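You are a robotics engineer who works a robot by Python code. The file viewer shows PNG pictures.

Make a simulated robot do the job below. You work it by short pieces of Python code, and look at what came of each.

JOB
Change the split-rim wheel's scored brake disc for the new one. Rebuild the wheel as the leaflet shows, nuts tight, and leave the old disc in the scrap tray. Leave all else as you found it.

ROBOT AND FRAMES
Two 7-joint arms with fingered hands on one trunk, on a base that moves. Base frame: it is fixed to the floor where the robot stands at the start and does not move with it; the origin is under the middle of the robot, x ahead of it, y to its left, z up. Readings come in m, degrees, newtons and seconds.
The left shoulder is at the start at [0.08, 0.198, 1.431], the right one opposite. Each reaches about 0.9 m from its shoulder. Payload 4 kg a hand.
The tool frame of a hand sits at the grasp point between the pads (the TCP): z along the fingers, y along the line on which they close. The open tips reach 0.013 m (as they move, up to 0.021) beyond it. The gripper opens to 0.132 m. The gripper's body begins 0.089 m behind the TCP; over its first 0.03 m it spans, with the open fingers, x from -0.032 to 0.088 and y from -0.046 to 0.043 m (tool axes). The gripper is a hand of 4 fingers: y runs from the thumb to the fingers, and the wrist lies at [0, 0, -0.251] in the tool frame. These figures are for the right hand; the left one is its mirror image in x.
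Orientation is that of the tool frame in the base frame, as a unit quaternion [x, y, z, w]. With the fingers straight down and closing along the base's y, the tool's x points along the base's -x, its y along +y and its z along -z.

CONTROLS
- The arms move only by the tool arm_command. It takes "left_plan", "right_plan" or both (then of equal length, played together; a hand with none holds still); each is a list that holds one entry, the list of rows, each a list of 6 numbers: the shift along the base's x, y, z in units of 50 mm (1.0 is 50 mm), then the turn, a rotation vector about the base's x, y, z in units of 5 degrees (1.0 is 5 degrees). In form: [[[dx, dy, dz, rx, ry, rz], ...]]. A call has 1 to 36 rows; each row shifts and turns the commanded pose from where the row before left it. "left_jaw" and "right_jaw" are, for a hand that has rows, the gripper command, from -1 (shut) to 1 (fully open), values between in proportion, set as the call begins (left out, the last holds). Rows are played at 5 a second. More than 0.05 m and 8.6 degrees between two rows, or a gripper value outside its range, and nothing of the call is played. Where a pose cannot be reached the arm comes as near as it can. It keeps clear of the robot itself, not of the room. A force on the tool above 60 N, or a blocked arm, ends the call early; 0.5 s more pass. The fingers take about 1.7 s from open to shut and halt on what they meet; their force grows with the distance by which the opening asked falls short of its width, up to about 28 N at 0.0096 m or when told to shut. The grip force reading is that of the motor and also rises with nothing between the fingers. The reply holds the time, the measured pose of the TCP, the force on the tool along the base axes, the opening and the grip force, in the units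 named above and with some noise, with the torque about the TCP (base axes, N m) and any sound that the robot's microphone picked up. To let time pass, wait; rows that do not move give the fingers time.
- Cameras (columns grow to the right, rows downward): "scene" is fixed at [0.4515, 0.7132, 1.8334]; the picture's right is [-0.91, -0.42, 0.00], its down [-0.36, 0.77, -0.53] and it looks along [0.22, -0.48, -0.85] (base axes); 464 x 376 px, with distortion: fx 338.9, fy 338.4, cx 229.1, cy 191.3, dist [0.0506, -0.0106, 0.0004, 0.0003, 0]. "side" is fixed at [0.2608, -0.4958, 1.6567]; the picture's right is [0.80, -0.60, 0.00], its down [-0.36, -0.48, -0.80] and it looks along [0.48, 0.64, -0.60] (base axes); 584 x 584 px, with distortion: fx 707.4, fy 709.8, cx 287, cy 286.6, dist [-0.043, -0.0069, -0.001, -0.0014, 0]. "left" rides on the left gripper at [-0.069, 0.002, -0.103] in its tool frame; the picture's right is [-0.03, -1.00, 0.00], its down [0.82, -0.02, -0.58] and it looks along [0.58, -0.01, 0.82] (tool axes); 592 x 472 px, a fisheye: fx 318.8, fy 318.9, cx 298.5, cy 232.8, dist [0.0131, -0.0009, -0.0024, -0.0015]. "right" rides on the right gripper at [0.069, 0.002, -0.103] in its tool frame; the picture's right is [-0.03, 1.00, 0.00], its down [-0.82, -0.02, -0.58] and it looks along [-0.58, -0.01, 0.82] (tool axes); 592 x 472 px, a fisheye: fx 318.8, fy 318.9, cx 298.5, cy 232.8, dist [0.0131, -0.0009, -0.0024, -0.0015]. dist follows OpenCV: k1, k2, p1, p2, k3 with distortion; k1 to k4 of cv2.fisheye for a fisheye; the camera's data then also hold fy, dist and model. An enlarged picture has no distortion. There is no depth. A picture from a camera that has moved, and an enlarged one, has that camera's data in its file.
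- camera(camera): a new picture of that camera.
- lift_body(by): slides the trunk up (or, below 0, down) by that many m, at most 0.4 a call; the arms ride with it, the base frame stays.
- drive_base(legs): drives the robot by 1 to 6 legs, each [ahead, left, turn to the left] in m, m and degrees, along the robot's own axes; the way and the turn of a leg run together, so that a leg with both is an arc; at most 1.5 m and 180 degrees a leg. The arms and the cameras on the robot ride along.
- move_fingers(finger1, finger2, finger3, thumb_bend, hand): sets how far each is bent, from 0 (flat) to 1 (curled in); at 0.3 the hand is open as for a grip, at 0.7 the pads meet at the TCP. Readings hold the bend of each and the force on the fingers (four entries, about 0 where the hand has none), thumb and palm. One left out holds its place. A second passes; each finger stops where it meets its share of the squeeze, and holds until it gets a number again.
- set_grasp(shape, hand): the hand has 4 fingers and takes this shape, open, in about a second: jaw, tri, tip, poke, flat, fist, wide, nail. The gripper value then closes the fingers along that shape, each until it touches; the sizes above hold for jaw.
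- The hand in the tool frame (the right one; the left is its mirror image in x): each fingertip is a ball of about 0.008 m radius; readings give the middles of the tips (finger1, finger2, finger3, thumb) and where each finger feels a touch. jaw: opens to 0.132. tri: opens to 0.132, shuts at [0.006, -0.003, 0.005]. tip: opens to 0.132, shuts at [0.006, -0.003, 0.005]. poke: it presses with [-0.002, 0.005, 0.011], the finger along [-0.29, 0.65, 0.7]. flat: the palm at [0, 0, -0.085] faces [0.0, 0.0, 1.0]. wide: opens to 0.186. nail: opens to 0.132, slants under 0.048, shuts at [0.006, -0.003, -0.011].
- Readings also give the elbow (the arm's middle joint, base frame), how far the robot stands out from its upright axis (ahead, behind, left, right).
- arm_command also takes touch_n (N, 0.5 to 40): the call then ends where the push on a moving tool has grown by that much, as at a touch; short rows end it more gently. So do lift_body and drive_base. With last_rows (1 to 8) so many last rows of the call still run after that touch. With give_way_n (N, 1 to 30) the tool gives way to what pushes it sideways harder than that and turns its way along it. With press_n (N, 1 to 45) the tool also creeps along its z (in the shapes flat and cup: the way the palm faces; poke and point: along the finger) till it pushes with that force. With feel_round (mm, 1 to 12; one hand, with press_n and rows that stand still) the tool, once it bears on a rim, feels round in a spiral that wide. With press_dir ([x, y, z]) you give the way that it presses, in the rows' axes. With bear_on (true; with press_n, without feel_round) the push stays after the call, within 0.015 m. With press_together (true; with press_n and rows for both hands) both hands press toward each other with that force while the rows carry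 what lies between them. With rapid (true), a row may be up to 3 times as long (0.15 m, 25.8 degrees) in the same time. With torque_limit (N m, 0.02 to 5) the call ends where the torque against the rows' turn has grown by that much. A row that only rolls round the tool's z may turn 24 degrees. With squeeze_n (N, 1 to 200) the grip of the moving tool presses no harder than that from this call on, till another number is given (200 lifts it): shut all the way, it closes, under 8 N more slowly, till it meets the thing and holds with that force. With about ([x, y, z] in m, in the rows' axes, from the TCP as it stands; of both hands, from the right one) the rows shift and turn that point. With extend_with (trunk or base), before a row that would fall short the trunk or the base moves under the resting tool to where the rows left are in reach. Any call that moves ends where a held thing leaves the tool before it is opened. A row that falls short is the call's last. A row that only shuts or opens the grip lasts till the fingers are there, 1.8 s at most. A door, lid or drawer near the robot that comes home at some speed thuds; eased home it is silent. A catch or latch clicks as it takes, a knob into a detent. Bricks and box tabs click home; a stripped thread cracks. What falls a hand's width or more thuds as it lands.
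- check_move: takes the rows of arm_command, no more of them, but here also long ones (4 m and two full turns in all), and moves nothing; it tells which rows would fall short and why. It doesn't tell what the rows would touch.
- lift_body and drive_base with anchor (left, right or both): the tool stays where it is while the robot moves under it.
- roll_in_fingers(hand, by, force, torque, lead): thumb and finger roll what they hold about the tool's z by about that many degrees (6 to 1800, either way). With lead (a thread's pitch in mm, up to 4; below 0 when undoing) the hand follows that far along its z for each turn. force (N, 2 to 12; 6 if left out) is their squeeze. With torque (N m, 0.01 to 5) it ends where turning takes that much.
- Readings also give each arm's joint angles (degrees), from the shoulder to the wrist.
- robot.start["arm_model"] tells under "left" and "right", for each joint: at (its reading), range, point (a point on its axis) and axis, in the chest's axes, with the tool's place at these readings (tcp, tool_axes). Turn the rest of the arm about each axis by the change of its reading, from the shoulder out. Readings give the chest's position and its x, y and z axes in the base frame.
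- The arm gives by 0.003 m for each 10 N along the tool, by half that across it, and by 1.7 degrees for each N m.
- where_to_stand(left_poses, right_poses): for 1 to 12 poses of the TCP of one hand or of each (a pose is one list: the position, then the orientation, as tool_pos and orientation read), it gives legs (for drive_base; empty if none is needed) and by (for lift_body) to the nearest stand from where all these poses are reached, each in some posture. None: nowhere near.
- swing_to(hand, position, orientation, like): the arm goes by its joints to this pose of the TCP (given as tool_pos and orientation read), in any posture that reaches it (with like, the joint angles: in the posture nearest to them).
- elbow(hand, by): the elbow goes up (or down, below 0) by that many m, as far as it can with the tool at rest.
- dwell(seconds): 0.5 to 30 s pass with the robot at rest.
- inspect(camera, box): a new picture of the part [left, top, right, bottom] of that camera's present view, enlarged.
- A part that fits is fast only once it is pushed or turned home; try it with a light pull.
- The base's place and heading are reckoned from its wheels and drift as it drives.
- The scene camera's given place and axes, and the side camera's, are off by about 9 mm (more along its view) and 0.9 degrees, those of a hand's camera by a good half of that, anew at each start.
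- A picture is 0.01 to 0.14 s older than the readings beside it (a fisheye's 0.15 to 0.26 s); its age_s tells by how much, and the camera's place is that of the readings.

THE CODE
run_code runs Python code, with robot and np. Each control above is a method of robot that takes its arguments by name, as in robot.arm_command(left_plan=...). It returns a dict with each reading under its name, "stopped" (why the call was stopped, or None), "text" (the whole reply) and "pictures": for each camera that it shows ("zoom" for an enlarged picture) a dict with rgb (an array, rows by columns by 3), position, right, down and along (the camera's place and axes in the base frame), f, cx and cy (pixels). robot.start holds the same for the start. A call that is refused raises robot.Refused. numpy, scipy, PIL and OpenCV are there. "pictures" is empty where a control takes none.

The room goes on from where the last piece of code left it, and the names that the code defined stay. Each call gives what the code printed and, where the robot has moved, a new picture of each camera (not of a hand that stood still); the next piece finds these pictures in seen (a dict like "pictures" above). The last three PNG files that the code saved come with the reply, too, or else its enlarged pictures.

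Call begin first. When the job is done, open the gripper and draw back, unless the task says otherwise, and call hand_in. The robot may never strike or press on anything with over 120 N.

Request:
begin()

```text
The code runs in /workdir/runs/start0.
clock: 0.0
left_tool_pos: [0.4527, 0.0706, 1.0215]
left_orientation: [0.001, 1.0, 0.0, 0.0]
left_wrist_force: [0.2, -0.9, -0.6]
left_moment: [0.0, -0.04, 0.03]
left_finger_gap: 0.1317
left_grip_force: 0.1
left_shape: jaw
left_bend: [0.3, 0.3, 0.3, 0.3]
left_finger forces: [0.0, 0.1, 0.1, 0.0, 0.0, 0.0]
left_fingertips: [[-0.0177, 0.0746, 0.005], [0.0179, 0.0739, 0.005], [0.0185, -0.0734, 0.0048], [-0.0169, -0.0737, 0.0052]]
left_joint angles: [-18.7, -14.1, 58.5, 71.5, 112.7, 156.4, -138.6]
left_elbow: [0.1774, 0.1653, 1.1731]
right_tool_pos: [0.3757, -0.3138, 1.0653]
right_orientation: [0.0, 1.0, 0.0, 0.0]
right_wrist_force: [0.3, 1.2, -0.9]
right_moment: [-0.01, 0.02, 0.02]
right_finger_gap: 0.1317
right_grip_force: 0.0
right_shape: jaw
right_bend: [0.3, 0.3, 0.3, 0.3]
right_finger forces: [0.1, 0.1, 0.1, 0.0, 0.0, 0.0]
right_fingertips: [[0.0178, 0.0735, 0.0052], [-0.0181, 0.0736, 0.0048], [-0.0181, -0.0735, 0.0049], [0.0186, -0.0737, 0.0053]]
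right_joint angles: [21.3, -42.7, 86.1, 73.9, 108.9, 160.6, -2.4]
right_elbow: [0.1053, -0.2079, 1.2095]
trunk travel left (down, up): [-0.84, 0.0]
robot x, y, heading: [0.0028, -0.0018, -0.4]
stands out: [0.548, 0.275, 0.283, 0.396]
chest position: [0.0016, -0.0008, 1.4312]
chest axes: [[1.0, 0.0, -0.0015], [0.0, 1.0, 0.0005], [0.0015, -0.0005, 1.0]]
at 0 s; pictures: scene, right, left, side
```

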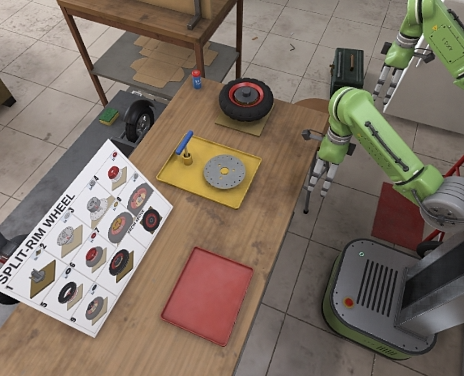

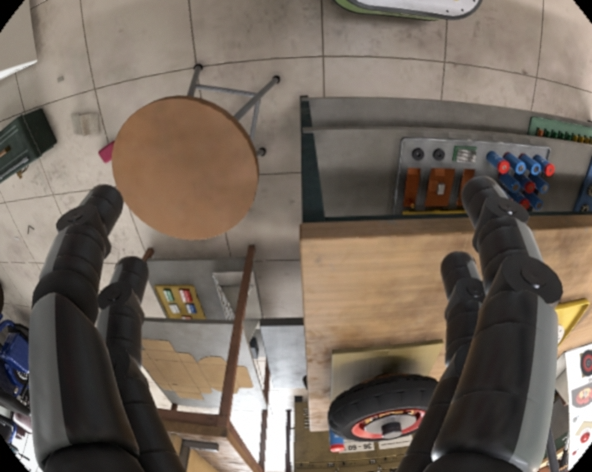

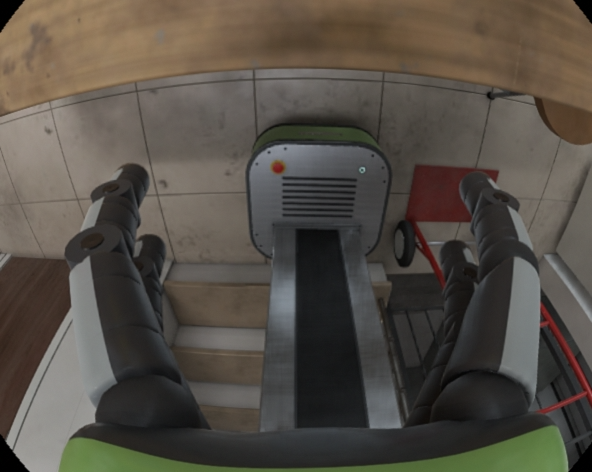

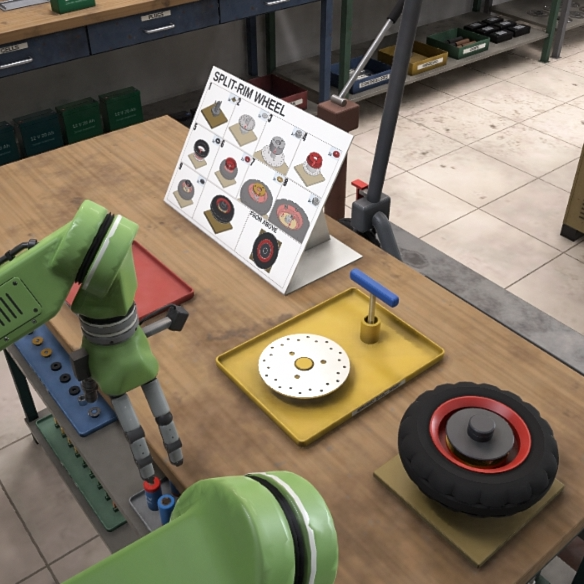

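```python
from PIL import Image
import numpy as np
def save(r,name,cam='zoom'):
    Image.fromarray(np.asarray(r['pictures'][cam]['rgb']).astype(np.uint8)).save(name)
r=robot.inspect(camera='side',box=[160,55,370,300]); save(r,'a.png'); print(r['text']); print(r['pictures']['zoom']['rgb'].shape)
r=robot.inspect(camera='scene',box=[0,130,190,345]); save(r,'b.png')
r=robot.inspect(camera='side',box=[370,370,580,570]); save(r,'c.png')
print(robot.start.keys())
```

```text
2.38 times; it has an f, cx and cy of its own
(584, 584, 3)
dict_keys(['stopped', 'text', 'clock', 'left_tool_pos', 'left_orientation', 'left_wrist_force', 'left_moment', 'left_finger_gap', 'left_grip_force', 'left_shape', 'left_bend', 'left_finger forces', 'left_fingertips', 'left_joint angles', 'left_elbow', 'right_tool_pos', 'right_orientation', 'right_wrist_force', 'right_moment', 'right_finger_gap', 'right_grip_force', 'right_shape', 'right_bend', 'right_finger forces', 'right_fingertips', 'right_joint angles', 'right_elbow', 'trunk travel left (down, up)', 'robot x, y, heading', 'stands out', 'chest position', 'chest axes', 'pictures', 'arm_model'])
at 0 s; pictures: a.png, b.png, c.png
```

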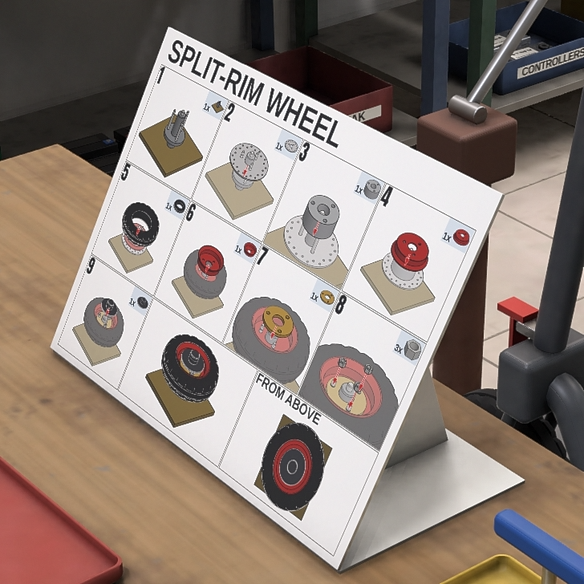

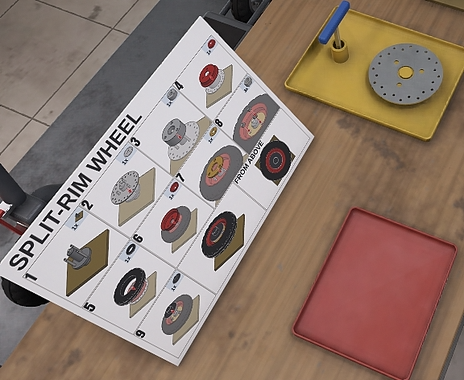

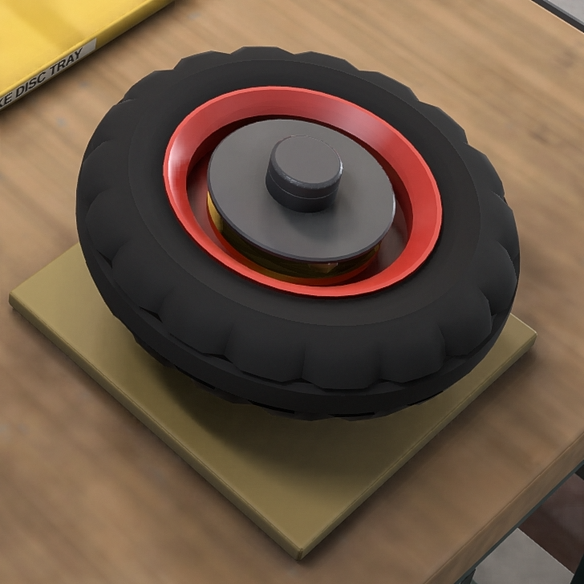

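```python
r=robot.inspect(camera='side',box=[185,75,285,175]); save(r,'a.png')
r=robot.inspect(camera='side',box=[245,110,345,210]); save(r,'b.png')
r=robot.inspect(camera='side',box=[225,160,325,260]); save(r,'c.png')
```

```text
at 0 s; pictures: a.png, b.png, c.png
```

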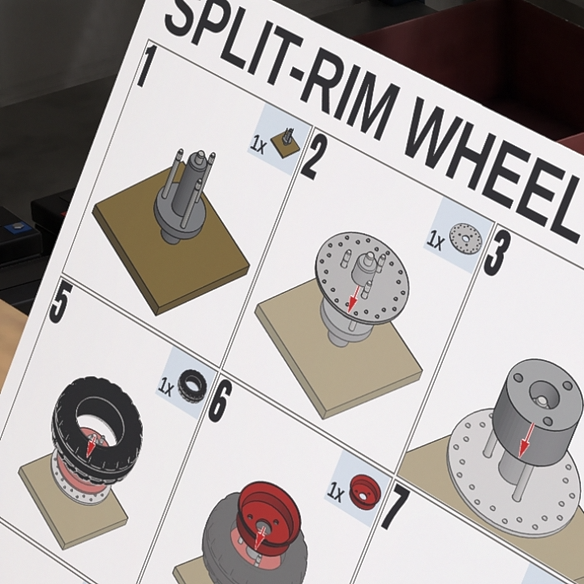

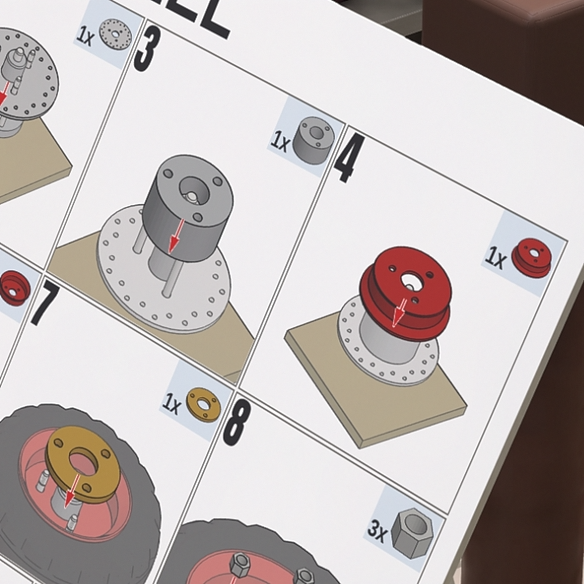

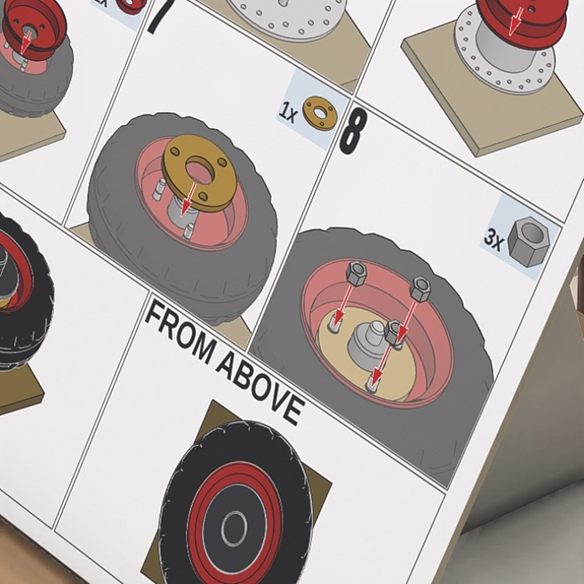

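```python
r=robot.inspect(camera='side',box=[160,130,260,240]); save(r,'a.png')
r=robot.inspect(camera='side',box=[250,260,420,410]); save(r,'b.png')
r=robot.inspect(camera='scene',box=[150,60,290,215]); save(r,'c.png')
```

```text
at 0 s; pictures: a.png, b.png, c.png
```

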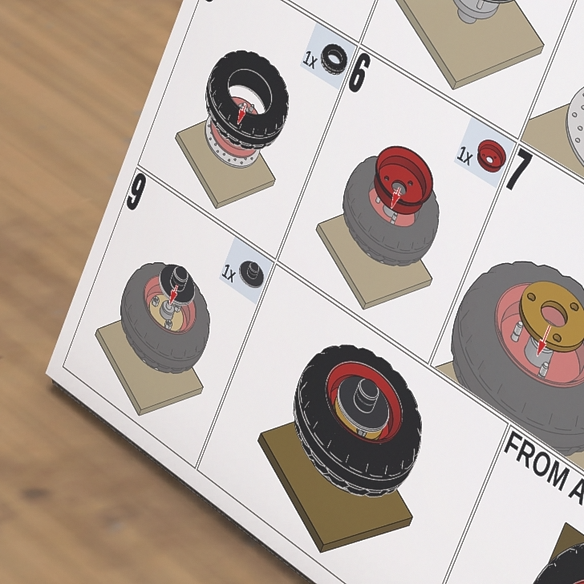

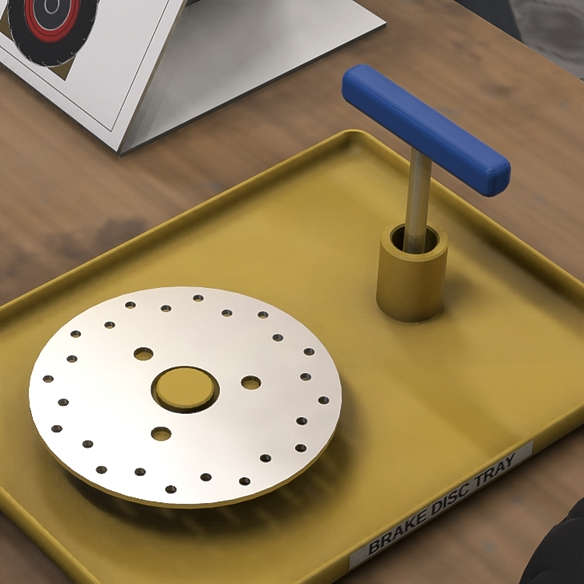

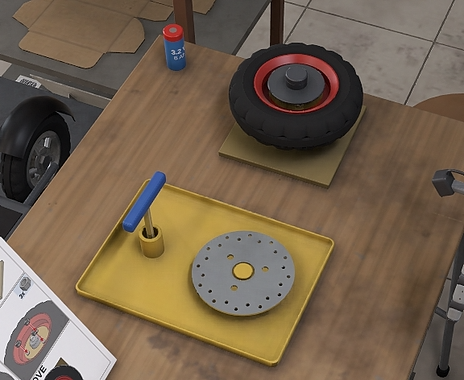

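```python
import cv2, json
from scipy.spatial.transform import Rotation as Rot
for k,p in robot.start['pictures'].items():
    print(k,{a:(b if a!='rgb' else b.shape) for a,b in p.items()})
print(r['pictures']['zoom'].keys())
print({a:b for a,b in r['pictures']['zoom'].items() if a!='rgb'})
print(json.dumps(robot.start['arm_model'],default=str))
print([m for m in dir(robot) if not m.startswith('_')])
```

```text
scene {'position': array([0.4515, 0.7132, 1.8334]), 'right': array([-0.9067, -0.4219,  0.    ]), 'down': array([-0.3588,  0.7711, -0.526 ]), 'along': array([ 0.2219, -0.4769, -0.8505]), 'f': 338.9, 'cx': 229.1, 'cy': 191.3, 'fy': 338.4, 'dist': array([ 0.0506, -0.0106,  0.0004,  0.0003,  0.    ]), 'model': 'radial', 'age_s': 0.082, 'rgb': (376, 464, 3)}
right {'position': array([ 0.3063, -0.3126,  1.1691]), 'right': array([0.025 , 0.9997, 0.0015]), 'down': array([ 0.8161, -0.0213,  0.5776]), 'along': array([ 0.5774, -0.0133, -0.8164]), 'f': 318.8, 'cx': 298.5, 'cy': 232.8, 'fy': 318.9, 'dist': array([ 0.0131, -0.0009, -0.0024, -0.0015]), 'model': 'fisheye', 'age_s': 0.177, 'rgb': (472, 592, 3)}
left {'position': array([0.5237, 0.0734, 1.1273]), 'right': array([ 2.450e-02, -9.997e-01, -5.000e-04]), 'down': array([-0.8161, -0.0203,  0.5776]), 'along': array([-0.5775, -0.0137, -0.8163]), 'f': 318.8, 'cx': 298.5, 'cy': 232.8, 'fy': 318.9, 'dist': array([ 0.0131, -0.0009, -0.0024, -0.0015]), 'model': 'fisheye', 'age_s': 0.189, 'rgb': (472, 592, 3)}
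side {'position': array([ 0.2608, -0.4958,  1.6567]), 'right': array([ 0.7974, -0.6035,  0.    ]), 'down': array([-0.3649, -0.4821, -0.7965]), 'along': array([ 0.4807,  0.6351, -0.6046]), 'f': 707.4, 'cx': 287.0, 'cy': 286.6, 'fy': 709.8, 'dist': array([-0.043 , -0.0069, -0.001 , -0.0014,  0.    ]), 'model': 'radial', 'age_s': 0.109, 'rgb': (584, 584, 3)}
dict_keys(['position', 'right', 'down', 'along', 'f', 'cx', 'cy', 'age_s', 'rgb'])
{'position': array([0.4515, 0.7132, 1.8334]), 'right': array([-0.9067, -0.4219,  0.    ]), 'down': array([-0.3588,  0.7711, -0.526 ]), 'along': array([ 0.2219, -0.4769, -0.8505]), 'f': 834.9, 'cx': 254.3, 'cy': 321.7, 'age_s': 0.082}
{"left": {"at": [-18.73, -14.09, 58.54, 71.53, 112.68, 156.41, -138.62], "range": [[-107.0, 107.0], [-66.0, 124.0], [-26.0, 95.0], [2.0, 147.0], [-164.0, 164.0], [-164.0, 164.0], [-172.0, 172.0]], "point": [[0.0777, 0.1983, 0.1002], [0.0779, 0.1982, 0.0002], [0.0394, 0.2113, -0.1628], [0.1753, 0.1652, -0.2572], [0.2734, 0.1319, -0.2466], [0.4498, 0.0721, -0.1554], [0.45, 0.072, -0.2254]], "axis": [[-0.0015, 0.0005, 1.0], [-0.3212, -0.947, 0.0], [-0.3212, -0.947, 0.0], [-0.3212, -0.947, 0.0], [-0.8506, 0.2885, -0.4396], [-0.6509, 0.5732, 0.4978], [-0.0026, 0.0012, 1.0]], "slides": [false, false, false, false, false, false, false], "tcp": [0.4505, 0.0718, -0.4068], "tool_axes": [[-1.0, 0.0004, -0.0026], [0.0004, 1.0, -0.0012], [0.0026, -0.0012, -1.0]]}, "right": {"at": [21.34, -42.72, 86.08, 73.87, 108.92, 160.58, -2.43], "range": [[-107.0, 107.0], [-66.0, 124.0], [-26.0, 95.0], [2.0, 147.0], [-164.0, 164.0], [-164.0, 164.0], [-172.0, 172.0]], "point": [[0.0777, -0.1968, 0.1004], [0.0779, -0.1968, 0.0003], [-0.028, -0.1554, -0.1232], [0.1039, -0.207, -0.2203], [0.2001, -0.2446, -0.2075], [0.3718, -0.3116, -0.1123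], [0.372, -0.3117, -0.1823]], "axis": [[0.0015, -0.0005, -1.0], [-0.3639, -0.9315, -0.0001], [-0.3639, -0.9315, -0.0001], [-0.3639, -0.9315, -0.0001], [0.8275, -0.3233, 0.4591], [0.8664, -0.037, -0.4981], [0.0024, -0.0004, -1.0]], "slides": [false, false, false, false, false, false, false], "tcp": [0.3724, -0.3117, -0.3636], "tool_axes": [[-1.0, 0.0, -0.0024], [0.0, 1.0, -0.0004], [0.0024, -0.0004, -1.0]]}}
['Refused', 'start']
at 0 s; pictures: none, as the robot has not moved
```

```python
helper = r'''
import numpy as np, cv2
from PIL import Image, ImageDraw
from scipy.spatial.transform import Rotation as Rot
from scipy.optimize import least_squares
np.set_printoptions(precision=4,suppress=True,linewidth=150)
def Kmat(p): return np.array([[p['f'],0,p['cx']],[0,p.get('fy',p['f']),p['cy']],[0,0,1.]])
def Rcam(p): return np.stack([p['right'],p['down'],p['along']],1).astype(float)
def rays(p,uv):
    uv=np.asarray(uv,float).reshape(-1,1,2); m=p.get('model')
    if m=='fisheye':
        xd=(uv[:,0,0]-p['cx'])/p['f']; yd=(uv[:,0,1]-p['cy'])/p['fy']; td=np.hypot(xd,yd)+1e-12; t=td.copy(); k=p['dist']
        for i in range(15):
            t=td/(1+k[0]*t**2+k[1]*t**4+k[2]*t**6+k[3]*t**8)
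        d=np.stack([np.sin(t)*xd/td,np.sin(t)*yd/td,np.cos(t)],1)
    else:
        n=cv2.undistortPoints(uv,Kmat(p),np.asarray(p['dist'],float) if m=='radial' else None)[:,0]
        d=np.c_[n,np.ones(len(n))]
    d=d@Rcam(p).T
    return d/np.linalg.norm(d,axis=1,keepdims=True)
def proj(p,X):
    X=np.asarray(X,float).reshape(-1,3); c=(X-np.asarray(p['position']))@Rcam(p); m=p.get('model')
    if m=='fisheye':
        r=np.hypot(c[:,0],c[:,1])+1e-12; t=np.arctan2(r,c[:,2]); k=p['dist']
        td=t*(1+k[0]*t**2+k[1]*t**4+k[2]*t**6+k[3]*t**8)
        return np.stack([p['cx']+p['f']*td*c[:,0]/r,p['cy']+p['fy']*td*c[:,1]/r],1)
    x=c[:,0]/c[:,2]; y=c[:,1]/c[:,2]
    if m=='radial':
        k1,k2,p1,p2,k3=p['dist']; r2=x*x+y*y; g=1+k1*r2+k2*r2*r2+k3*r2**3
        x,y=x*g+2*p1*x*y+p2*(r2+2*x*x), y*g+p1*(r2+2*y*y)+2*p2*x*y
    return np.stack([p['cx']+p['f']*x,p['cy']+p.get('fy',p['f'])*y],1)
def onz(p,uv,z):
    d=rays(p,uv); o=np.asarray(p['position'],float); t=(z-o[2])/d[:,2]
    return (o+d*t[:,None]).squeeze()
def tri(*obs):
    A=np.zeros((3,3)); b=np.zeros(3); L=[]
    for p,uv in obs:
        d=rays(p,uv)[0]; o=np.asarray(p['position'],float); M=np.eye(3)-np.outer(d,d); A+=M; b+=M@o; L.append((M,o))
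    X=np.linalg.solve(A,b)
    return X,[round(float(np.linalg.norm(M@(X-o)))*1000,1) for M,o in L]
def circ(c,r,n=72):
    a=np.linspace(0,2*np.pi,n); return np.stack([c[0]+r*np.cos(a),c[1]+r*np.sin(a),np.full(n,c[2])],1)
def show(p,name,circles=(),pts=(),s=1.5,crop=None):
    im=Image.fromarray(np.asarray(p['rgb']).astype(np.uint8)); o=np.zeros(2)
    if crop: im=im.crop(crop); o=np.array(crop[:2],float)
    im=im.resize((int(im.width*s),int(im.height*s)),Image.BICUBIC); d=ImageDraw.Draw(im)
    cols=['lime','cyan','yellow','magenta','orange','white']
    for i,(c,r) in enumerate(circles):
        for u,v in (proj(p,circ(c,r))-o+.5)*s-.5: d.ellipse([u-1,v-1,u+1,v+1],fill=cols[i%6])
    for X in pts:
        u,v=(proj(p,X)[0]-o+.5)*s-.5; d.line([u-5,v,u+5,v],fill='lime'); d.line([u,v-5,u,v+5],fill='lime')
    im.save(name)
'''
open('helper.py','w').write(helper); exec(helper)
S0=robot.start['pictures']
def zoom(cam,box,name=None):
    p=robot.inspect(camera=cam,box=[int(b) for b in box])['pictures']['zoom']
    if name: Image.fromarray(np.asarray(p['rgb']).astype(np.uint8)).save(name)
    return p
sc,sd=S0['scene'],S0['side']
print('knob top',tri((sc,(247,89.5)),(sd,(481,423.5))))
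print('disc c',tri((sc,(225,171)),(sd,(304,363))))
print('T handle',tri((sc,(184,142)),(sd,(374,286))))
print('tray corner near right',tri((sc,(262,158)),(sd,(302,443))))
print('tray corner near left',tri((sc,(238,208)),(sd,(217,358))))
print('tray corner far left',tri((sc,(156,178)),(sd,(353,287))))
print('tray corner far right',tri((sc,(186,134)),(sd,(444,349))))
print('stand corner',tri((sc,(260,135)),(sd,(374,474))))
print('red corner',tri((sc,(161,316)),(sd,(193,291))))
```

```text
knob top (array([ 0.7978, -0.1715,  0.999 ]), [6.9, 6.9])
disc c (array([0.75  , 0.1215, 0.9057]), [10.2, 10.2])
T handle (array([0.8925, 0.1247, 0.9862]), [8.4, 8.4])
tray corner near right (array([0.6597, 0.0093, 0.8918]), [8.8, 8.8])
tray corner near left (array([0.6565, 0.2256, 0.8915]), [11.2, 11.2])
tray corner far left (array([0.9522, 0.235 , 0.8895]), [9.4, 9.4])
tray corner far right (array([0.9553, 0.0215, 0.8919]), [11.3, 11.3])
stand corner (array([ 0.7061, -0.0884,  0.8881]), [8.2, 8.2])
red corner (array([0.7806, 0.5837, 0.7308]), [42.0, 42.0])
at 0 s; pictures: none, as the robot has not moved
```

```python
rc,lc=S0['right'],S0['left']
print('table corner',tri((rc,(301,237)),(sc,(334,110))))
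for z in (0.87,0.88):
    print(z,onz(rc,[(301,237),(400,231),(580,225),(309,430)],z)); print(onz(lc,[(5,110),(150,77),(300,68),(580,105)],z))
    print(onz(sc,[(236,374),(280,250),(295,205),(190,73),(130,155),(161,316),(195,247),(254,268),(223,347)],z))
    print(onz(sd,[(5,345),(168,116),(583,372),(0,172),(193,291)],z))
print('bottle',onz(sc,[(197,88)],0.88))
print('leaflet',onz(sc,[(173,206),(95,337)],0.88),onz(sd,[(286,294),(164,201),(361,257)],0.88))
print('shelf',onz(rc,[(303,97),(450,105)],0.0),onz(rc,[(303,97),(450,105)],0.15))
dn=[0,1,0,0]
print(robot.where_to_stand(right_poses=[[0.8,-0.17,0.92]+dn,[0.8,-0.17,1.15]+dn,[0.89,0.125,1.0]+dn,[0.89,0.125,1.1]+dn,[0.75,0.12,0.9]+dn]))
```

```text
table corner (array([ 0.494 , -0.3113,  0.9004]), [7.1, 7.1])
0.87 [[ 0.5239 -0.3147  0.87  ]
 [ 0.5184 -0.1973  0.87  ]
 [ 0.5145  0.1133  0.87  ]
 [ 1.1541 -0.3058  0.87  ]]
[[ 0.4942  0.3858  0.87  ]
 [ 0.4964  0.1958  0.87  ]
 [ 0.4977  0.0717  0.87  ]
 [ 0.5099 -0.2166  0.87  ]]
[[ 0.4624  0.6494  0.87  ]
 [ 0.4761  0.297   0.87  ]
 [ 0.4863  0.1301  0.87  ]
 [ 1.1016 -0.2916  0.87  ]
 [ 1.0873  0.1838  0.87  ]
 [ 0.7024  0.6105  0.87  ]
 [ 0.7127  0.3966  0.87  ]
 [ 0.5255  0.3817  0.87  ]
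 [ 0.5176  0.6087  0.87  ]]
[[ 0.4141  0.4861  0.87  ]
 [ 1.0885  1.1302  0.87  ]
 [ 1.1282 -0.1357  0.87  ]
 [ 0.6156  1.0931  0.87  ]
 [ 0.7415  0.4235  0.87  ]]
0.88 [[ 0.5166 -0.3147  0.88  ]
 [ 0.5113 -0.2011  0.88  ]
 [ 0.5075  0.0991  0.88  ]
 [ 1.1257 -0.306   0.88  ]]
[[ 0.4953  0.3737  0.88  ]
 [ 0.4975  0.191   0.88  ]
 [ 0.4987  0.0718  0.88  ]
 [ 0.5105 -0.2054  0.88  ]]
[[ 0.4623  0.6501  0.88  ]
 [ 0.4759  0.3013  0.88  ]
 [ 0.4859  0.1362  0.88  ]
 [ 1.0948 -0.2812  0.88  ]
 [ 1.0807  0.1893  0.88  ]
 [ 0.6998  0.6116  0.88  ]
 [ 0.71    0.3999  0.88  ]
 [ 0.5247  0.3851  0.88  ]
 [ 0.5169  0.6097  0.88  ]]
[[ 0.4121  0.4736  0.88  ]
 [ 1.078   1.1096  0.88  ]
 [ 1.1172 -0.1402  0.88  ]
 [ 0.6111  1.0729  0.88  ]
 [ 0.7354  0.4118  0.88  ]]
bottle [ 1.0263 -0.2136  0.88  ]
leaflet [[0.8404 0.3052 0.88  ]
 [0.8274 0.7259 0.88  ]] [[0.8637 0.3037 0.88  ]
 [0.8504 0.7237 0.88  ]
 [1.0484 0.309  0.88  ]]
shelf [[ 0.5325 -0.3003  0.    ]
 [ 0.5404  0.2722  0.    ]] [[ 0.5035 -0.3019  0.15  ]
 [ 0.5104  0.1972  0.15  ]]
{'stopped': None, 'text': 'legs: [[0.15, 0.15, 0.0], [0.0, 0.0, 60.0]]\nby: -0.1', 'legs': [[0.15, 0.15, 0.0], [0.0, 0.0, 60.0]], 'by': -0.1, 'pictures': {}}
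at 0 s; pictures: scene, side
```

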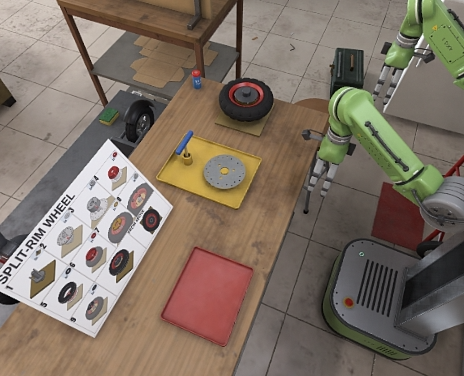

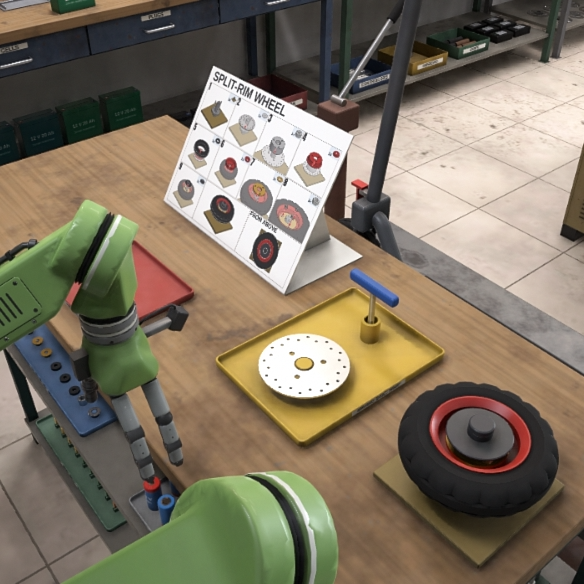

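```python
import time
helper2 = r'''
ST={'r':robot.start}
def upd(r):
    if 'right_tool_pos' in r: ST['r']={**ST['r'],**r}
    return r
def pos(h): return np.array(ST['r'][h+'_tool_pos'],float)
def ori(h): return Rot.from_quat(ST['r'][h+'_orientation'])
DOWN=Rot.from_quat([0,1,0,0])
def yawR(a): return Rot.from_euler('z',a,degrees=True)*DOWN
def yaw(h):
    y=ori(h).apply([0,1,0]); return np.degrees(np.arctan2(-y[0],y[1]))
def rep(h,r=None,full=False):
    r=r or ST['r']; z=ori(h).apply([0,0,1])
    print(h,'t',r.get('clock'),'p',pos(h),'yaw %.1f'%yaw(h),'tilt',np.round(np.degrees(z[:2]),1),'F',r[h+'_wrist_force'],'M',r[h+'_moment'],'gap',r[h+'_finger_gap'],'grip',r[h+'_grip_force'],'stop:',r.get('stopped'))
    if full: print('  ff',r[h+'_finger forces'],'bend',r[h+'_bend'],'tips',r[h+'_fingertips'],'q',r[h+'_joint angles'])
def extra(r):
    known=('clock','left_','right_','trunk','robot x','stands out','chest')
    for l in r['text'].split('\n'):
        if l and not l.startswith(known): print('  >',l)
def mkrows(d,rv,step=0.03,astep=8,n=None):
    d=np.asarray(d,float); rv=np.asarray(rv,float)
    n=n or max(1,int(np.ceil(max(np.linalg.norm(d)/step,np.linalg.norm(rv)/astep)-1e-9)))
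    return [[float(x) for x in np.r_[d/n/0.05,rv/n/5]] for i in range(n)]
def play(h,rows,jaw=None,quiet=False,**kw):
    for i in range(0,len(rows),36):
        a={h+'_plan':[rows[i:i+36]],**kw}
        if jaw is not None: a[h+'_jaw']=float(jaw)
        r=upd(robot.arm_command(**a))
        if not quiet or r['stopped']: extra(r)
        if r['stopped']: break
    if not quiet: rep(h,r)
    return r
def rel(h,d=(0,0,0),rv=(0,0,0),step=0.03,astep=8,n=None,still=0,**kw):
    return play(h,mkrows(d,rv,step,astep,n)+[[0]*6]*still,**kw)
def goto(h,p=None,R=None,**kw):
    d=np.zeros(3) if p is None else np.asarray(p,float)-pos(h)
    if R is not None and not isinstance(R,Rot): R=yawR(R)
    rv=np.zeros(3) if R is None else (R*ori(h).inv()).as_rotvec(degrees=True)
    return rel(h,d,rv,**kw)
def chk(h,p,R=None):
    d=np.asarray(p,float)-pos(h)
    if R is not None and not isinstance(R,Rot): R=yawR(R)
    rv=np.zeros(3) if R is None else (R*ori(h).inv()).as_rotvec(degrees=True)
    return robot.check_move(**{h+'_plan':[mkrows(d,rv,n=6)]})['text']
def cam(c): return robot.camera(camera=c)['pictures'][c]
def jawval(w): return float(np.clip(2*w/0.132-1,-1,1))
'''
open('helper2.py','w').write(helper2); exec(helper2)
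r=rel('right',(0,0,0.10))
r=rel('left',(0,0.10,0.14))
print(robot.check_move(left_plan=[mkrows((0,0,0),(0,0,170),n=6)])['text'])
print(robot.check_move(left_plan=[mkrows((0,0,0),(0,0,-170),n=6)])['text'])
rep('left',full=True);rep('right',full=True)
```

```text
  > right hand out of reach, approached as far as the arm can: row 1 (row 1: the arm would meet the robot's body; short by 0.024 m and 0.0 degrees)
  > right joints allow a turn about the tool's z of: [170.0, 0.0]
right t 1.2 p [ 0.3742 -0.3115  1.0677] yaw -0.0 tilt [-0.1  0.1] F [-0.7, -0.6, 0.1] M [0.01, -0.03, 0.0] gap 0.1317 grip 0.1 stop: None
  > left hand out of reach, approached as far as the arm can: row 4 (row 4: joint 3, 6 at its end (1 is at the shoulder); short by 0.004 m and 0.0 degrees)
  > left joints allow a turn about the tool's z of: [10.0, -320.0]
left t 3.2 p [0.4535 0.1371 1.1114] yaw -0.1 tilt [-0.1  0. ] F [-0.5, -0.2, 0.2] M [-0.02, 0.01, 0.01] gap 0.1317 grip 0.0 stop: None
every row is in reach
left fingertips at the last pose, as now bent (base frame): [[0.422, 0.066, 1.107], [0.458, 0.06, 1.107], [0.484, 0.206, 1.107], [0.448, 0.212, 1.107]]
left hand would fall short: row 1, 2, 3, 4, 5, 6 (row 1: joint 3, 6, 7 at its end (1 is at the shoulder); short by 0.001 m and 10.0 degrees; no clear posture reaches the last pose from here; it does with the base 0.0 m ahead and 0.1 to the left; it does with the tool turned by [12.0, -9.0, 0.0] degrees about the base axes; with extend_with the robot looks for a place from which the rows are in reach)
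left fingertips at the last pose, as now bent (base frame): [[0.448, 0.06, 1.107], [0.483, 0.066, 1.107], [0.458, 0.212, 1.107], [0.422, 0.206, 1.107]]
left t 3.2 p [0.4535 0.1371 1.1114] yaw -0.1 tilt [-0.1  0. ] F [-0.5, -0.2, 0.2] M [-0.02, 0.01, 0.01] gap 0.1317 grip 0.0 stop: None
  ff [0.1, 0.0, 0.1, 0.0, 0.1, 0.1] bend [0.3, 0.3, 0.3, 0.3] tips [[-0.0177, 0.0746, 0.005], [0.0179, 0.0739, 0.005], [0.0185, -0.0734, 0.0048], [-0.0169, -0.0737, 0.0052]] q [-9.3, -27.8, 95.1, 50.5, 106.8, 162.8, -153.9]
right t 3.2 p [ 0.3741 -0.3116  1.0681] yaw -0.0 tilt [-0.1  0.1] F [0.2, -0.3, -0.1] M [0.02, -0.02, -0.03] gap 0.1317 grip 0.0 stop: None
  ff [0.0, 0.0, 0.0, 0.0, 0.0, 0.0] bend [0.3, 0.3, 0.3, 0.3] tips [[0.0178, 0.0735, 0.0052], [-0.0181, 0.0736, 0.0048], [-0.0181, -0.0735, 0.0049], [0.0186, -0.0737, 0.0053]] q [21.3, -42.9, 86.1, 74.0, 108.8, 160.7, -2.5]
at 3 s; pictures: scene, left, side
```

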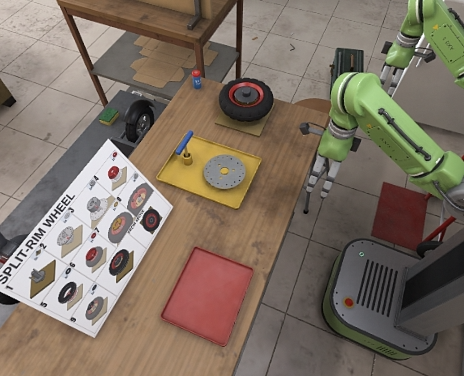

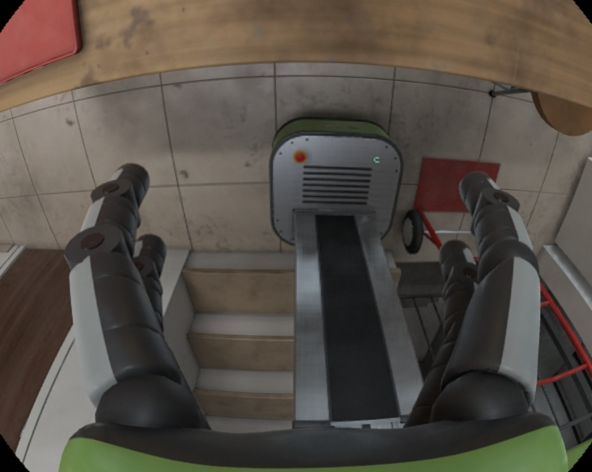

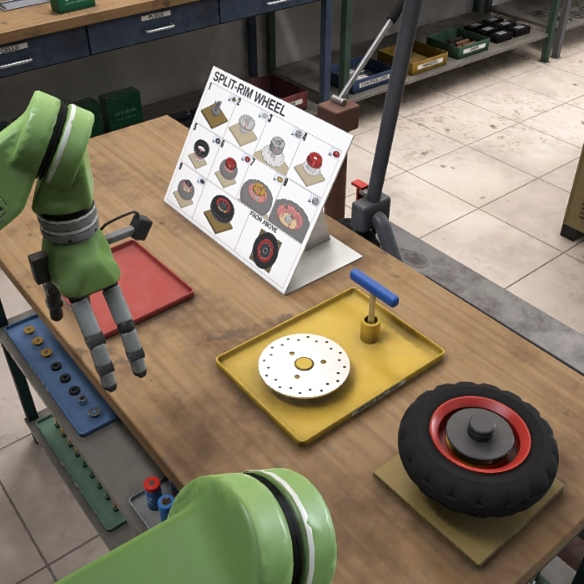

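```python
AM=robot.start['arm_model']
def fk(h,q):
    m=AM[h]; R=np.eye(3); t=np.zeros(3); pts=[]
    for i in range(7):
        a=np.array(m['axis'][i]); a=a/np.linalg.norm(a); p=np.array(m['point'][i]); pts.append(R@p+t)
        Ri=Rot.from_rotvec(a*np.radians(q[i]-m['at'][i])).as_matrix()
        t=R@(p-Ri@p)+t; R=R@Ri
    return R@np.array(m['tcp'])+t, R@np.array(m['tool_axes']).T, pts
print(fk('left',ST['r']['left_joint angles'])[0]+ST['r']['chest position'],pos('left'))
import itertools
h='left'; res=[]
m=AM[h]
rg=m['range']
# planar sampling
def planar(q2,q3,q4):
    q=[0,q2,q3,q4,0,0,0]; mm=AM['left']; R=np.eye(3); t=np.zeros(3)
    for i in range(4):
        a=np.array(mm['axis'][i]); a=a/np.linalg.norm(a); p=np.array(mm['point'][i])
        Ri=Rot.from_rotvec(a*np.radians(q[i]-mm['at'][i])).as_matrix(); t=R@(p-Ri@p)+t; R=R@Ri
    w=R@np.array(mm['point'][5])+t; ax=-R@np.array(mm['axis'][4])
    return w[0]-0.078,w[2],np.degrees(np.arcsin(ax[2]))
for q2 in range(-66,125,4):
    for q3 in range(-26,96,5):
        for q4 in range(2,148,5):
            res.append(planar(q2,q3,q4))
res=np.array(res); ok=res[(res[:,2]<27.5)&(res[:,0]>0)]
for z in np.arange(-0.35,0.36,0.05):
    s=ok[abs(ok[:,1]-z)<0.01]
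    print('wrist dz %.2f  tcp z(at full height) %.2f  r %.3f..%.3f'%(z,1.431+z-0.251,s[:,0].min(),s[:,0].max()))
zoom('side',[110,220,220,345],'a.png'); zoom('scene',[150,235,270,355],'b.png')
```

```text
[0.4528 0.1363 1.1128] [0.4535 0.1371 1.1114]
wrist dz -0.35  tcp z(at full height) 0.83  r 0.001..0.549
wrist dz -0.30  tcp z(at full height) 0.88  r 0.001..0.576
wrist dz -0.25  tcp z(at full height) 0.93  r 0.001..0.599
wrist dz -0.20  tcp z(at full height) 0.98  r 0.044..0.617
wrist dz -0.15  tcp z(at full height) 1.03  r 0.073..0.629
wrist dz -0.10  tcp z(at full height) 1.08  r 0.249..0.640
wrist dz -0.05  tcp z(at full height) 1.13  r 0.419..0.645
wrist dz -0.00  tcp z(at full height) 1.18  r 0.465..0.647
wrist dz 0.05  tcp z(at full height) 1.23  r 0.507..0.645
wrist dz 0.10  tcp z(at full height) 1.28  r 0.001..0.640
wrist dz 0.15  tcp z(at full height) 1.33  r 0.002..0.629
wrist dz 0.20  tcp z(at full height) 1.38  r 0.000..0.617
wrist dz 0.25  tcp z(at full height) 1.43  r 0.000..0.598
wrist dz 0.30  tcp z(at full height) 1.48  r 0.001..0.052
wrist dz 0.35  tcp z(at full height) 1.53  r 0.001..0.038
at 3 s; pictures: a.png, b.png
```

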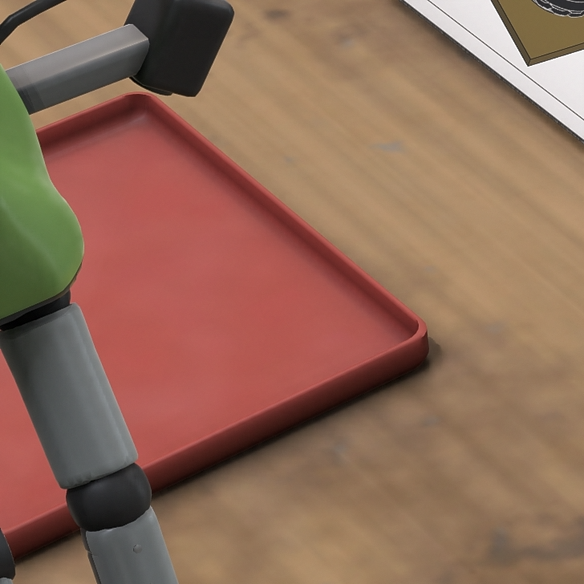

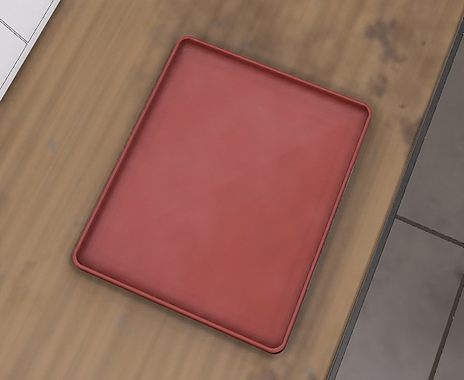

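```python
r=rel('left',(0,0.08,-0.02))
r=rel('left',(0,0,0),(0,0,180),astep=20)
rep('left',full=True)
p=cam('left'); uv=proj(p,[0.52,0.5,0.885])[0]; print(uv)
zoom('left',[max(0,uv[0]-70),uv[1]-60,max(0,uv[0]-70)+150,uv[1]+60],'a.png')
```

```text
> left joints allow a turn about the tool's z of: [10.0, -340.0]
left t 4.3 p [0.4524 0.2167 1.092 ] yaw -0.1 tilt [-0.2 -0.2] F [-0.4, -0.1, 0.4] M [-0.01, 0.02, -0.04] gap 0.1317 grip 0.1 stop: None
  > left joints allow a turn about the tool's z of: [190.0, -160.0]
left t 6.5 p [0.4525 0.2167 1.0922] yaw -179.5 tilt [-0.2  0.1] F [-0.1, 0.6, -0.3] M [0.02, -0.02, 0.03] gap 0.1317 grip 0.0 stop: None
left t 6.5 p [0.4525 0.2167 1.0922] yaw -179.5 tilt [-0.2  0.1] F [-0.1, 0.6, -0.3] M [0.02, -0.02, 0.03] gap 0.1317 grip 0.0 stop: None
  ff [0.0, 0.0, 0.0, 0.1, 0.0, 0.0] bend [0.3, 0.3, 0.3, 0.3] tips [[-0.0177, 0.0746, 0.005], [0.0179, 0.0739, 0.005], [0.0185, -0.0734, 0.0048], [-0.0169, -0.0737, 0.0052]] q [2.8, -27.3, 87.5, 58.0, 104.6, 165.1, 12.3]
[518.5692 184.4979]
Traceback (most recent call last):
  File "code9", line 6, in <module>
    zoom('left',[max(0,uv[0]-70),uv[1]-60,max(0,uv[0]-70)+150,uv[1]+60],'a.png')
    ~~~~^^^^^^^^^^^^^^^^^^^^^^^^^^^^^^^^^^^^^^^^^^^^^^^^^^^^^^^^^^^^^^^^^^^^^^^^
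  File "code5", line 58, in zoom
    p=robot.inspect(camera=cam,box=[int(b) for b in box])['pictures']['zoom']
      ~~~~~~~~~~~~~^^^^^^^^^^^^^^^^^^^^^^^^^^^^^^^^^^^^^^
Refused: 598 is not a number from 0 to 592
at 6 s; pictures: scene, left, side
```

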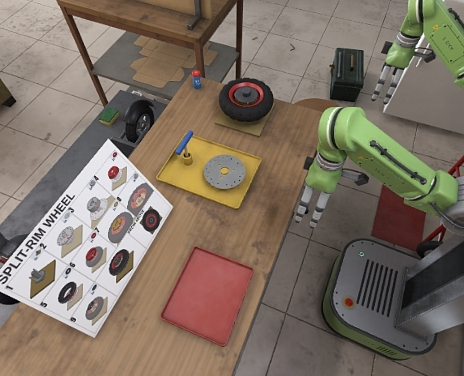

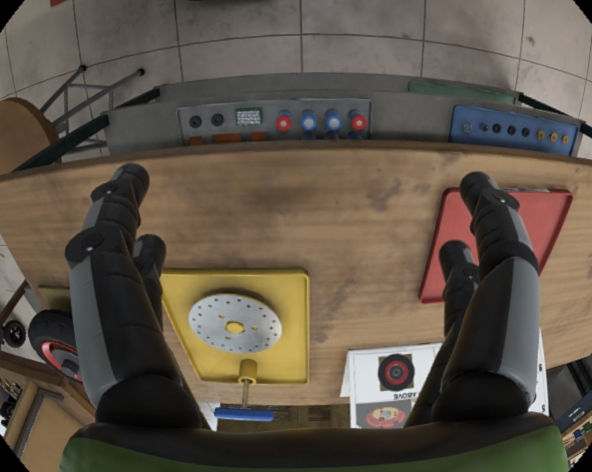

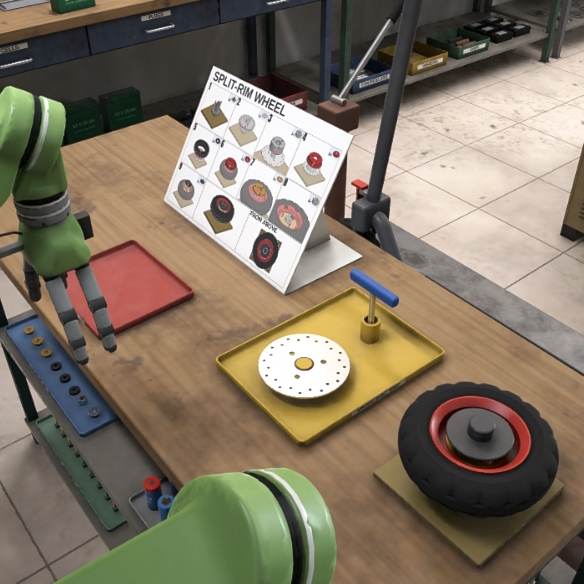

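```python
SZ={'left':(592,472),'right':(592,472),'side':(584,584),'scene':(464,376)}
def zoom(c,box,name=None,flip=False):
    W,H=SZ[c]; b=[int(np.clip(box[0],0,W-8)),int(np.clip(box[1],0,H-8)),int(np.clip(box[2],8,W)),int(np.clip(box[3],8,H))]
    p=robot.inspect(camera=c,box=b)['pictures']['zoom']; p['cam']=c
    if name:
        im=Image.fromarray(np.asarray(p['rgb']).astype(np.uint8))
        (im.rotate(180) if flip else im).save(name)
    return p
def look(c,X,size,name=None,flip=False):
    p=cam(c); uv=proj(p,X)[0]; d=np.linalg.norm(np.asarray(X)-p['position']); w=size/d*p['f']/2; W,H=SZ[c]; hh=w*H/W
    return zoom(c,[uv[0]-w,uv[1]-hh,uv[0]+w,uv[1]+hh],name,flip)
r=goto('left',[0.43,0.42,1.02])
pz=look('left',[0.52,0.5,0.885],0.16,'a.png',True)
print({a:b for a,b in pz.items() if a!='rgb'})
```

```text
> left joints allow a turn about the tool's z of: [180.0, -180.0]
left t 9.0 p [0.4307 0.4193 1.0185] yaw -179.8 tilt [-0.2  0.1] F [0.2, 1.0, 0.4] M [0.01, -0.02, 0.07] gap 0.1317 grip 0.1 stop: None
{'position': array([0.3615, 0.4183, 1.1257]), 'right': array([-0.0285,  0.9996,  0.0009]), 'down': array([0.8169, 0.0228, 0.5765]), 'along': array([ 0.5762,  0.0171, -0.8171]), 'f': 990.3, 'cx': 7.8, 'cy': 327.4, 'age_s': 0.171, 'cam': 'left'}
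at 9 s; pictures: scene, left, side, a.png
```

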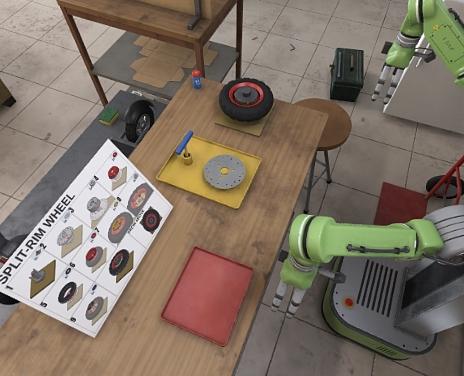

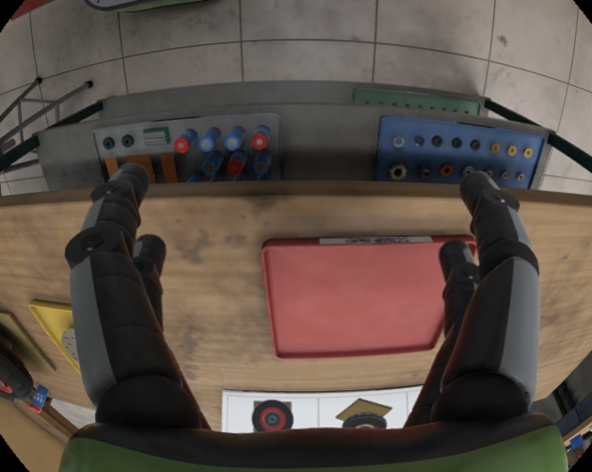

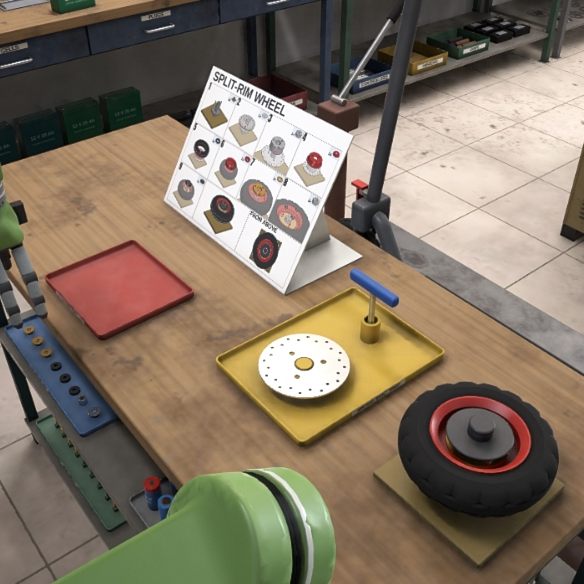

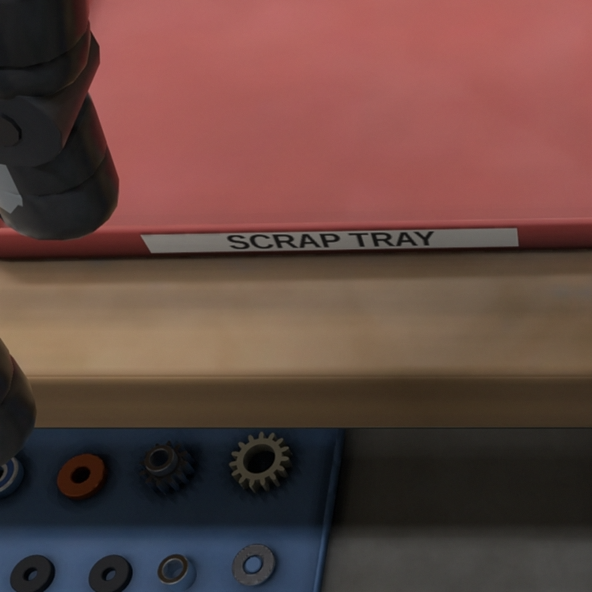

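```python
print('stool feet',onz(rc,[(277,79),(199,67),(262,152)],0.0), onz(sc,[(305,212),(329,182)],0.0))
print('seat',tri((rc,(186,166)),(cam('scene'),(322,122))))
print('seat edge',onz(rc,[(259,170),(186,96)],0.45))
print('truck plate',onz(lc,[(413,166),(498,171),(406,220)],0.0))
print('base front',onz(lc,[(320,126)],0.15),onz(rc,[(400,17)],0.15))
p=cam('left')
for z in (0.1,0.15,0.2,0.25): print(z,onz(p,[(300,81),(105,97),(480,97)],z))
print('table edge',onz(p,[(10,205),(300,193),(580,205)],0.88))
```

```text
stool feet [[ 0.4622 -0.3912  0.    ]
 [ 0.3931 -0.6714  0.    ]
 [ 0.7446 -0.464   0.    ]] [[ 0.4464 -0.3755  0.    ]
 [ 0.3762 -0.6504 -0.    ]]
seat (array([ 0.5361, -0.541 ,  0.5941]), [6.1, 6.1])
seat edge [[ 0.6231 -0.4168  0.45  ]
 [ 0.4236 -0.5729  0.45  ]]
truck plate [[ 0.0618 -0.3914  0.    ]
 [ 0.0768 -0.8047  0.    ]
 [-0.1937 -0.4134  0.    ]]
base front [ 0.2434 -0.0003  0.15  ] [ 0.2345 -0.0017  0.15  ]
0.1 [[ 0.5055  0.4279  0.1   ]
 [ 0.519  -0.2579  0.1   ]
 [ 0.4897  1.0542  0.1   ]]
0.15 [[ 0.4985  0.4275  0.15  ]
 [ 0.5114 -0.2249  0.15  ]
 [ 0.4834  1.0232  0.15  ]]
0.2 [[ 0.4915  0.427   0.2   ]
 [ 0.5037 -0.192   0.2   ]
 [ 0.4772  0.9922  0.2   ]]
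0.25 [[ 0.4844  0.4265  0.25  ]
 [ 0.496  -0.159   0.25  ]
 [ 0.4709  0.9612  0.25  ]]
table edge [[0.5034 0.0741 0.88  ]
 [0.4923 0.4235 0.88  ]
 [0.485  0.7567 0.88  ]]
at 9 s; pictures: none, as the robot has not moved
```

```python
r=rel('left',(0.02,-0.10,0.06))
r=upd(robot.drive_base(legs=[[0.20,-0.07,0.0]])); print(r['text'])
```

```text
> left joints allow a turn about the tool's z of: [180.0, -170.0]
left t 10.9 p [0.4526 0.3177 1.082 ] yaw -179.8 tilt [-0.2  0.1] F [0.3, 0.3, -0.5] M [0.02, -0.03, 0.0] gap 0.1317 grip 0.1 stop: None
clock: 13.8
left_tool_pos: [0.6397, 0.2517, 1.0804]
left_orientation: [1.0, 0.003, -0.002, -0.001]
left_wrist_force: [0.3, -0.6, 0.1]
left_moment: [0.02, 0.01, -0.01]
left_finger_gap: 0.1317
left_grip_force: 0.0
left_shape: jaw
left_bend: [0.3, 0.3, 0.3, 0.3]
left_finger forces: [0.0, 0.0, 0.0, 0.0, 0.0, 0.0]
left_fingertips: [[-0.0177, 0.0746, 0.005], [0.0179, 0.0739, 0.005], [0.0185, -0.0734, 0.0048], [-0.0169, -0.0737, 0.0052]]
left_joint angles: [18.0, -23.1, 85.4, 53.5, 112.4, 156.6, 4.6]
left_elbow: [0.361, 0.1605, 1.2316]
right_tool_pos: [0.562, -0.3784, 1.0676]
right_orientation: [0.0, 1.0, 0.0, -0.001]
right_wrist_force: [-0.3, 0.2, 0.2]
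right_moment: [-0.03, 0.02, 0.01]
right_finger_gap: 0.1317
right_grip_force: 0.0
right_shape: jaw
right_bend: [0.3, 0.3, 0.3, 0.3]
right_finger forces: [0.0, 0.0, 0.0, 0.0, 0.0, 0.0]
right_fingertips: [[0.0178, 0.0735, 0.0052], [-0.0181, 0.0736, 0.0048], [-0.0181, -0.0735, 0.0049], [0.0186, -0.0737, 0.0053]]
right_joint angles: [21.3, -42.8, 86.0, 73.9, 108.8, 160.7, -2.5]
right_elbow: [0.2969, -0.2756, 1.2121]
the right upper arm leant on something, up to 40 N
trunk travel left (down, up): [-0.842, -0.002]
robot x, y, heading: [0.1871, -0.0723, -0.0]
stands out: [0.502, 0.275, 0.402, 0.394]
chest position: [0.1891, -0.0679, 1.4331]
chest axes: [[1.0, 0.0017, -0.0018], [-0.0017, 1.0, -0.0001], [0.0018, 0.0001, 1.0]]
hardest press of base, trunk or arm so far: 39 N
stops so far: 1
stopped in leg 1: the robot was blocked (arm near the robot's body); the commanded pose is now the measured one
at 14 s; hardest press of base, trunk or arm so far: 39 N; pictures: scene, right, left, side
```

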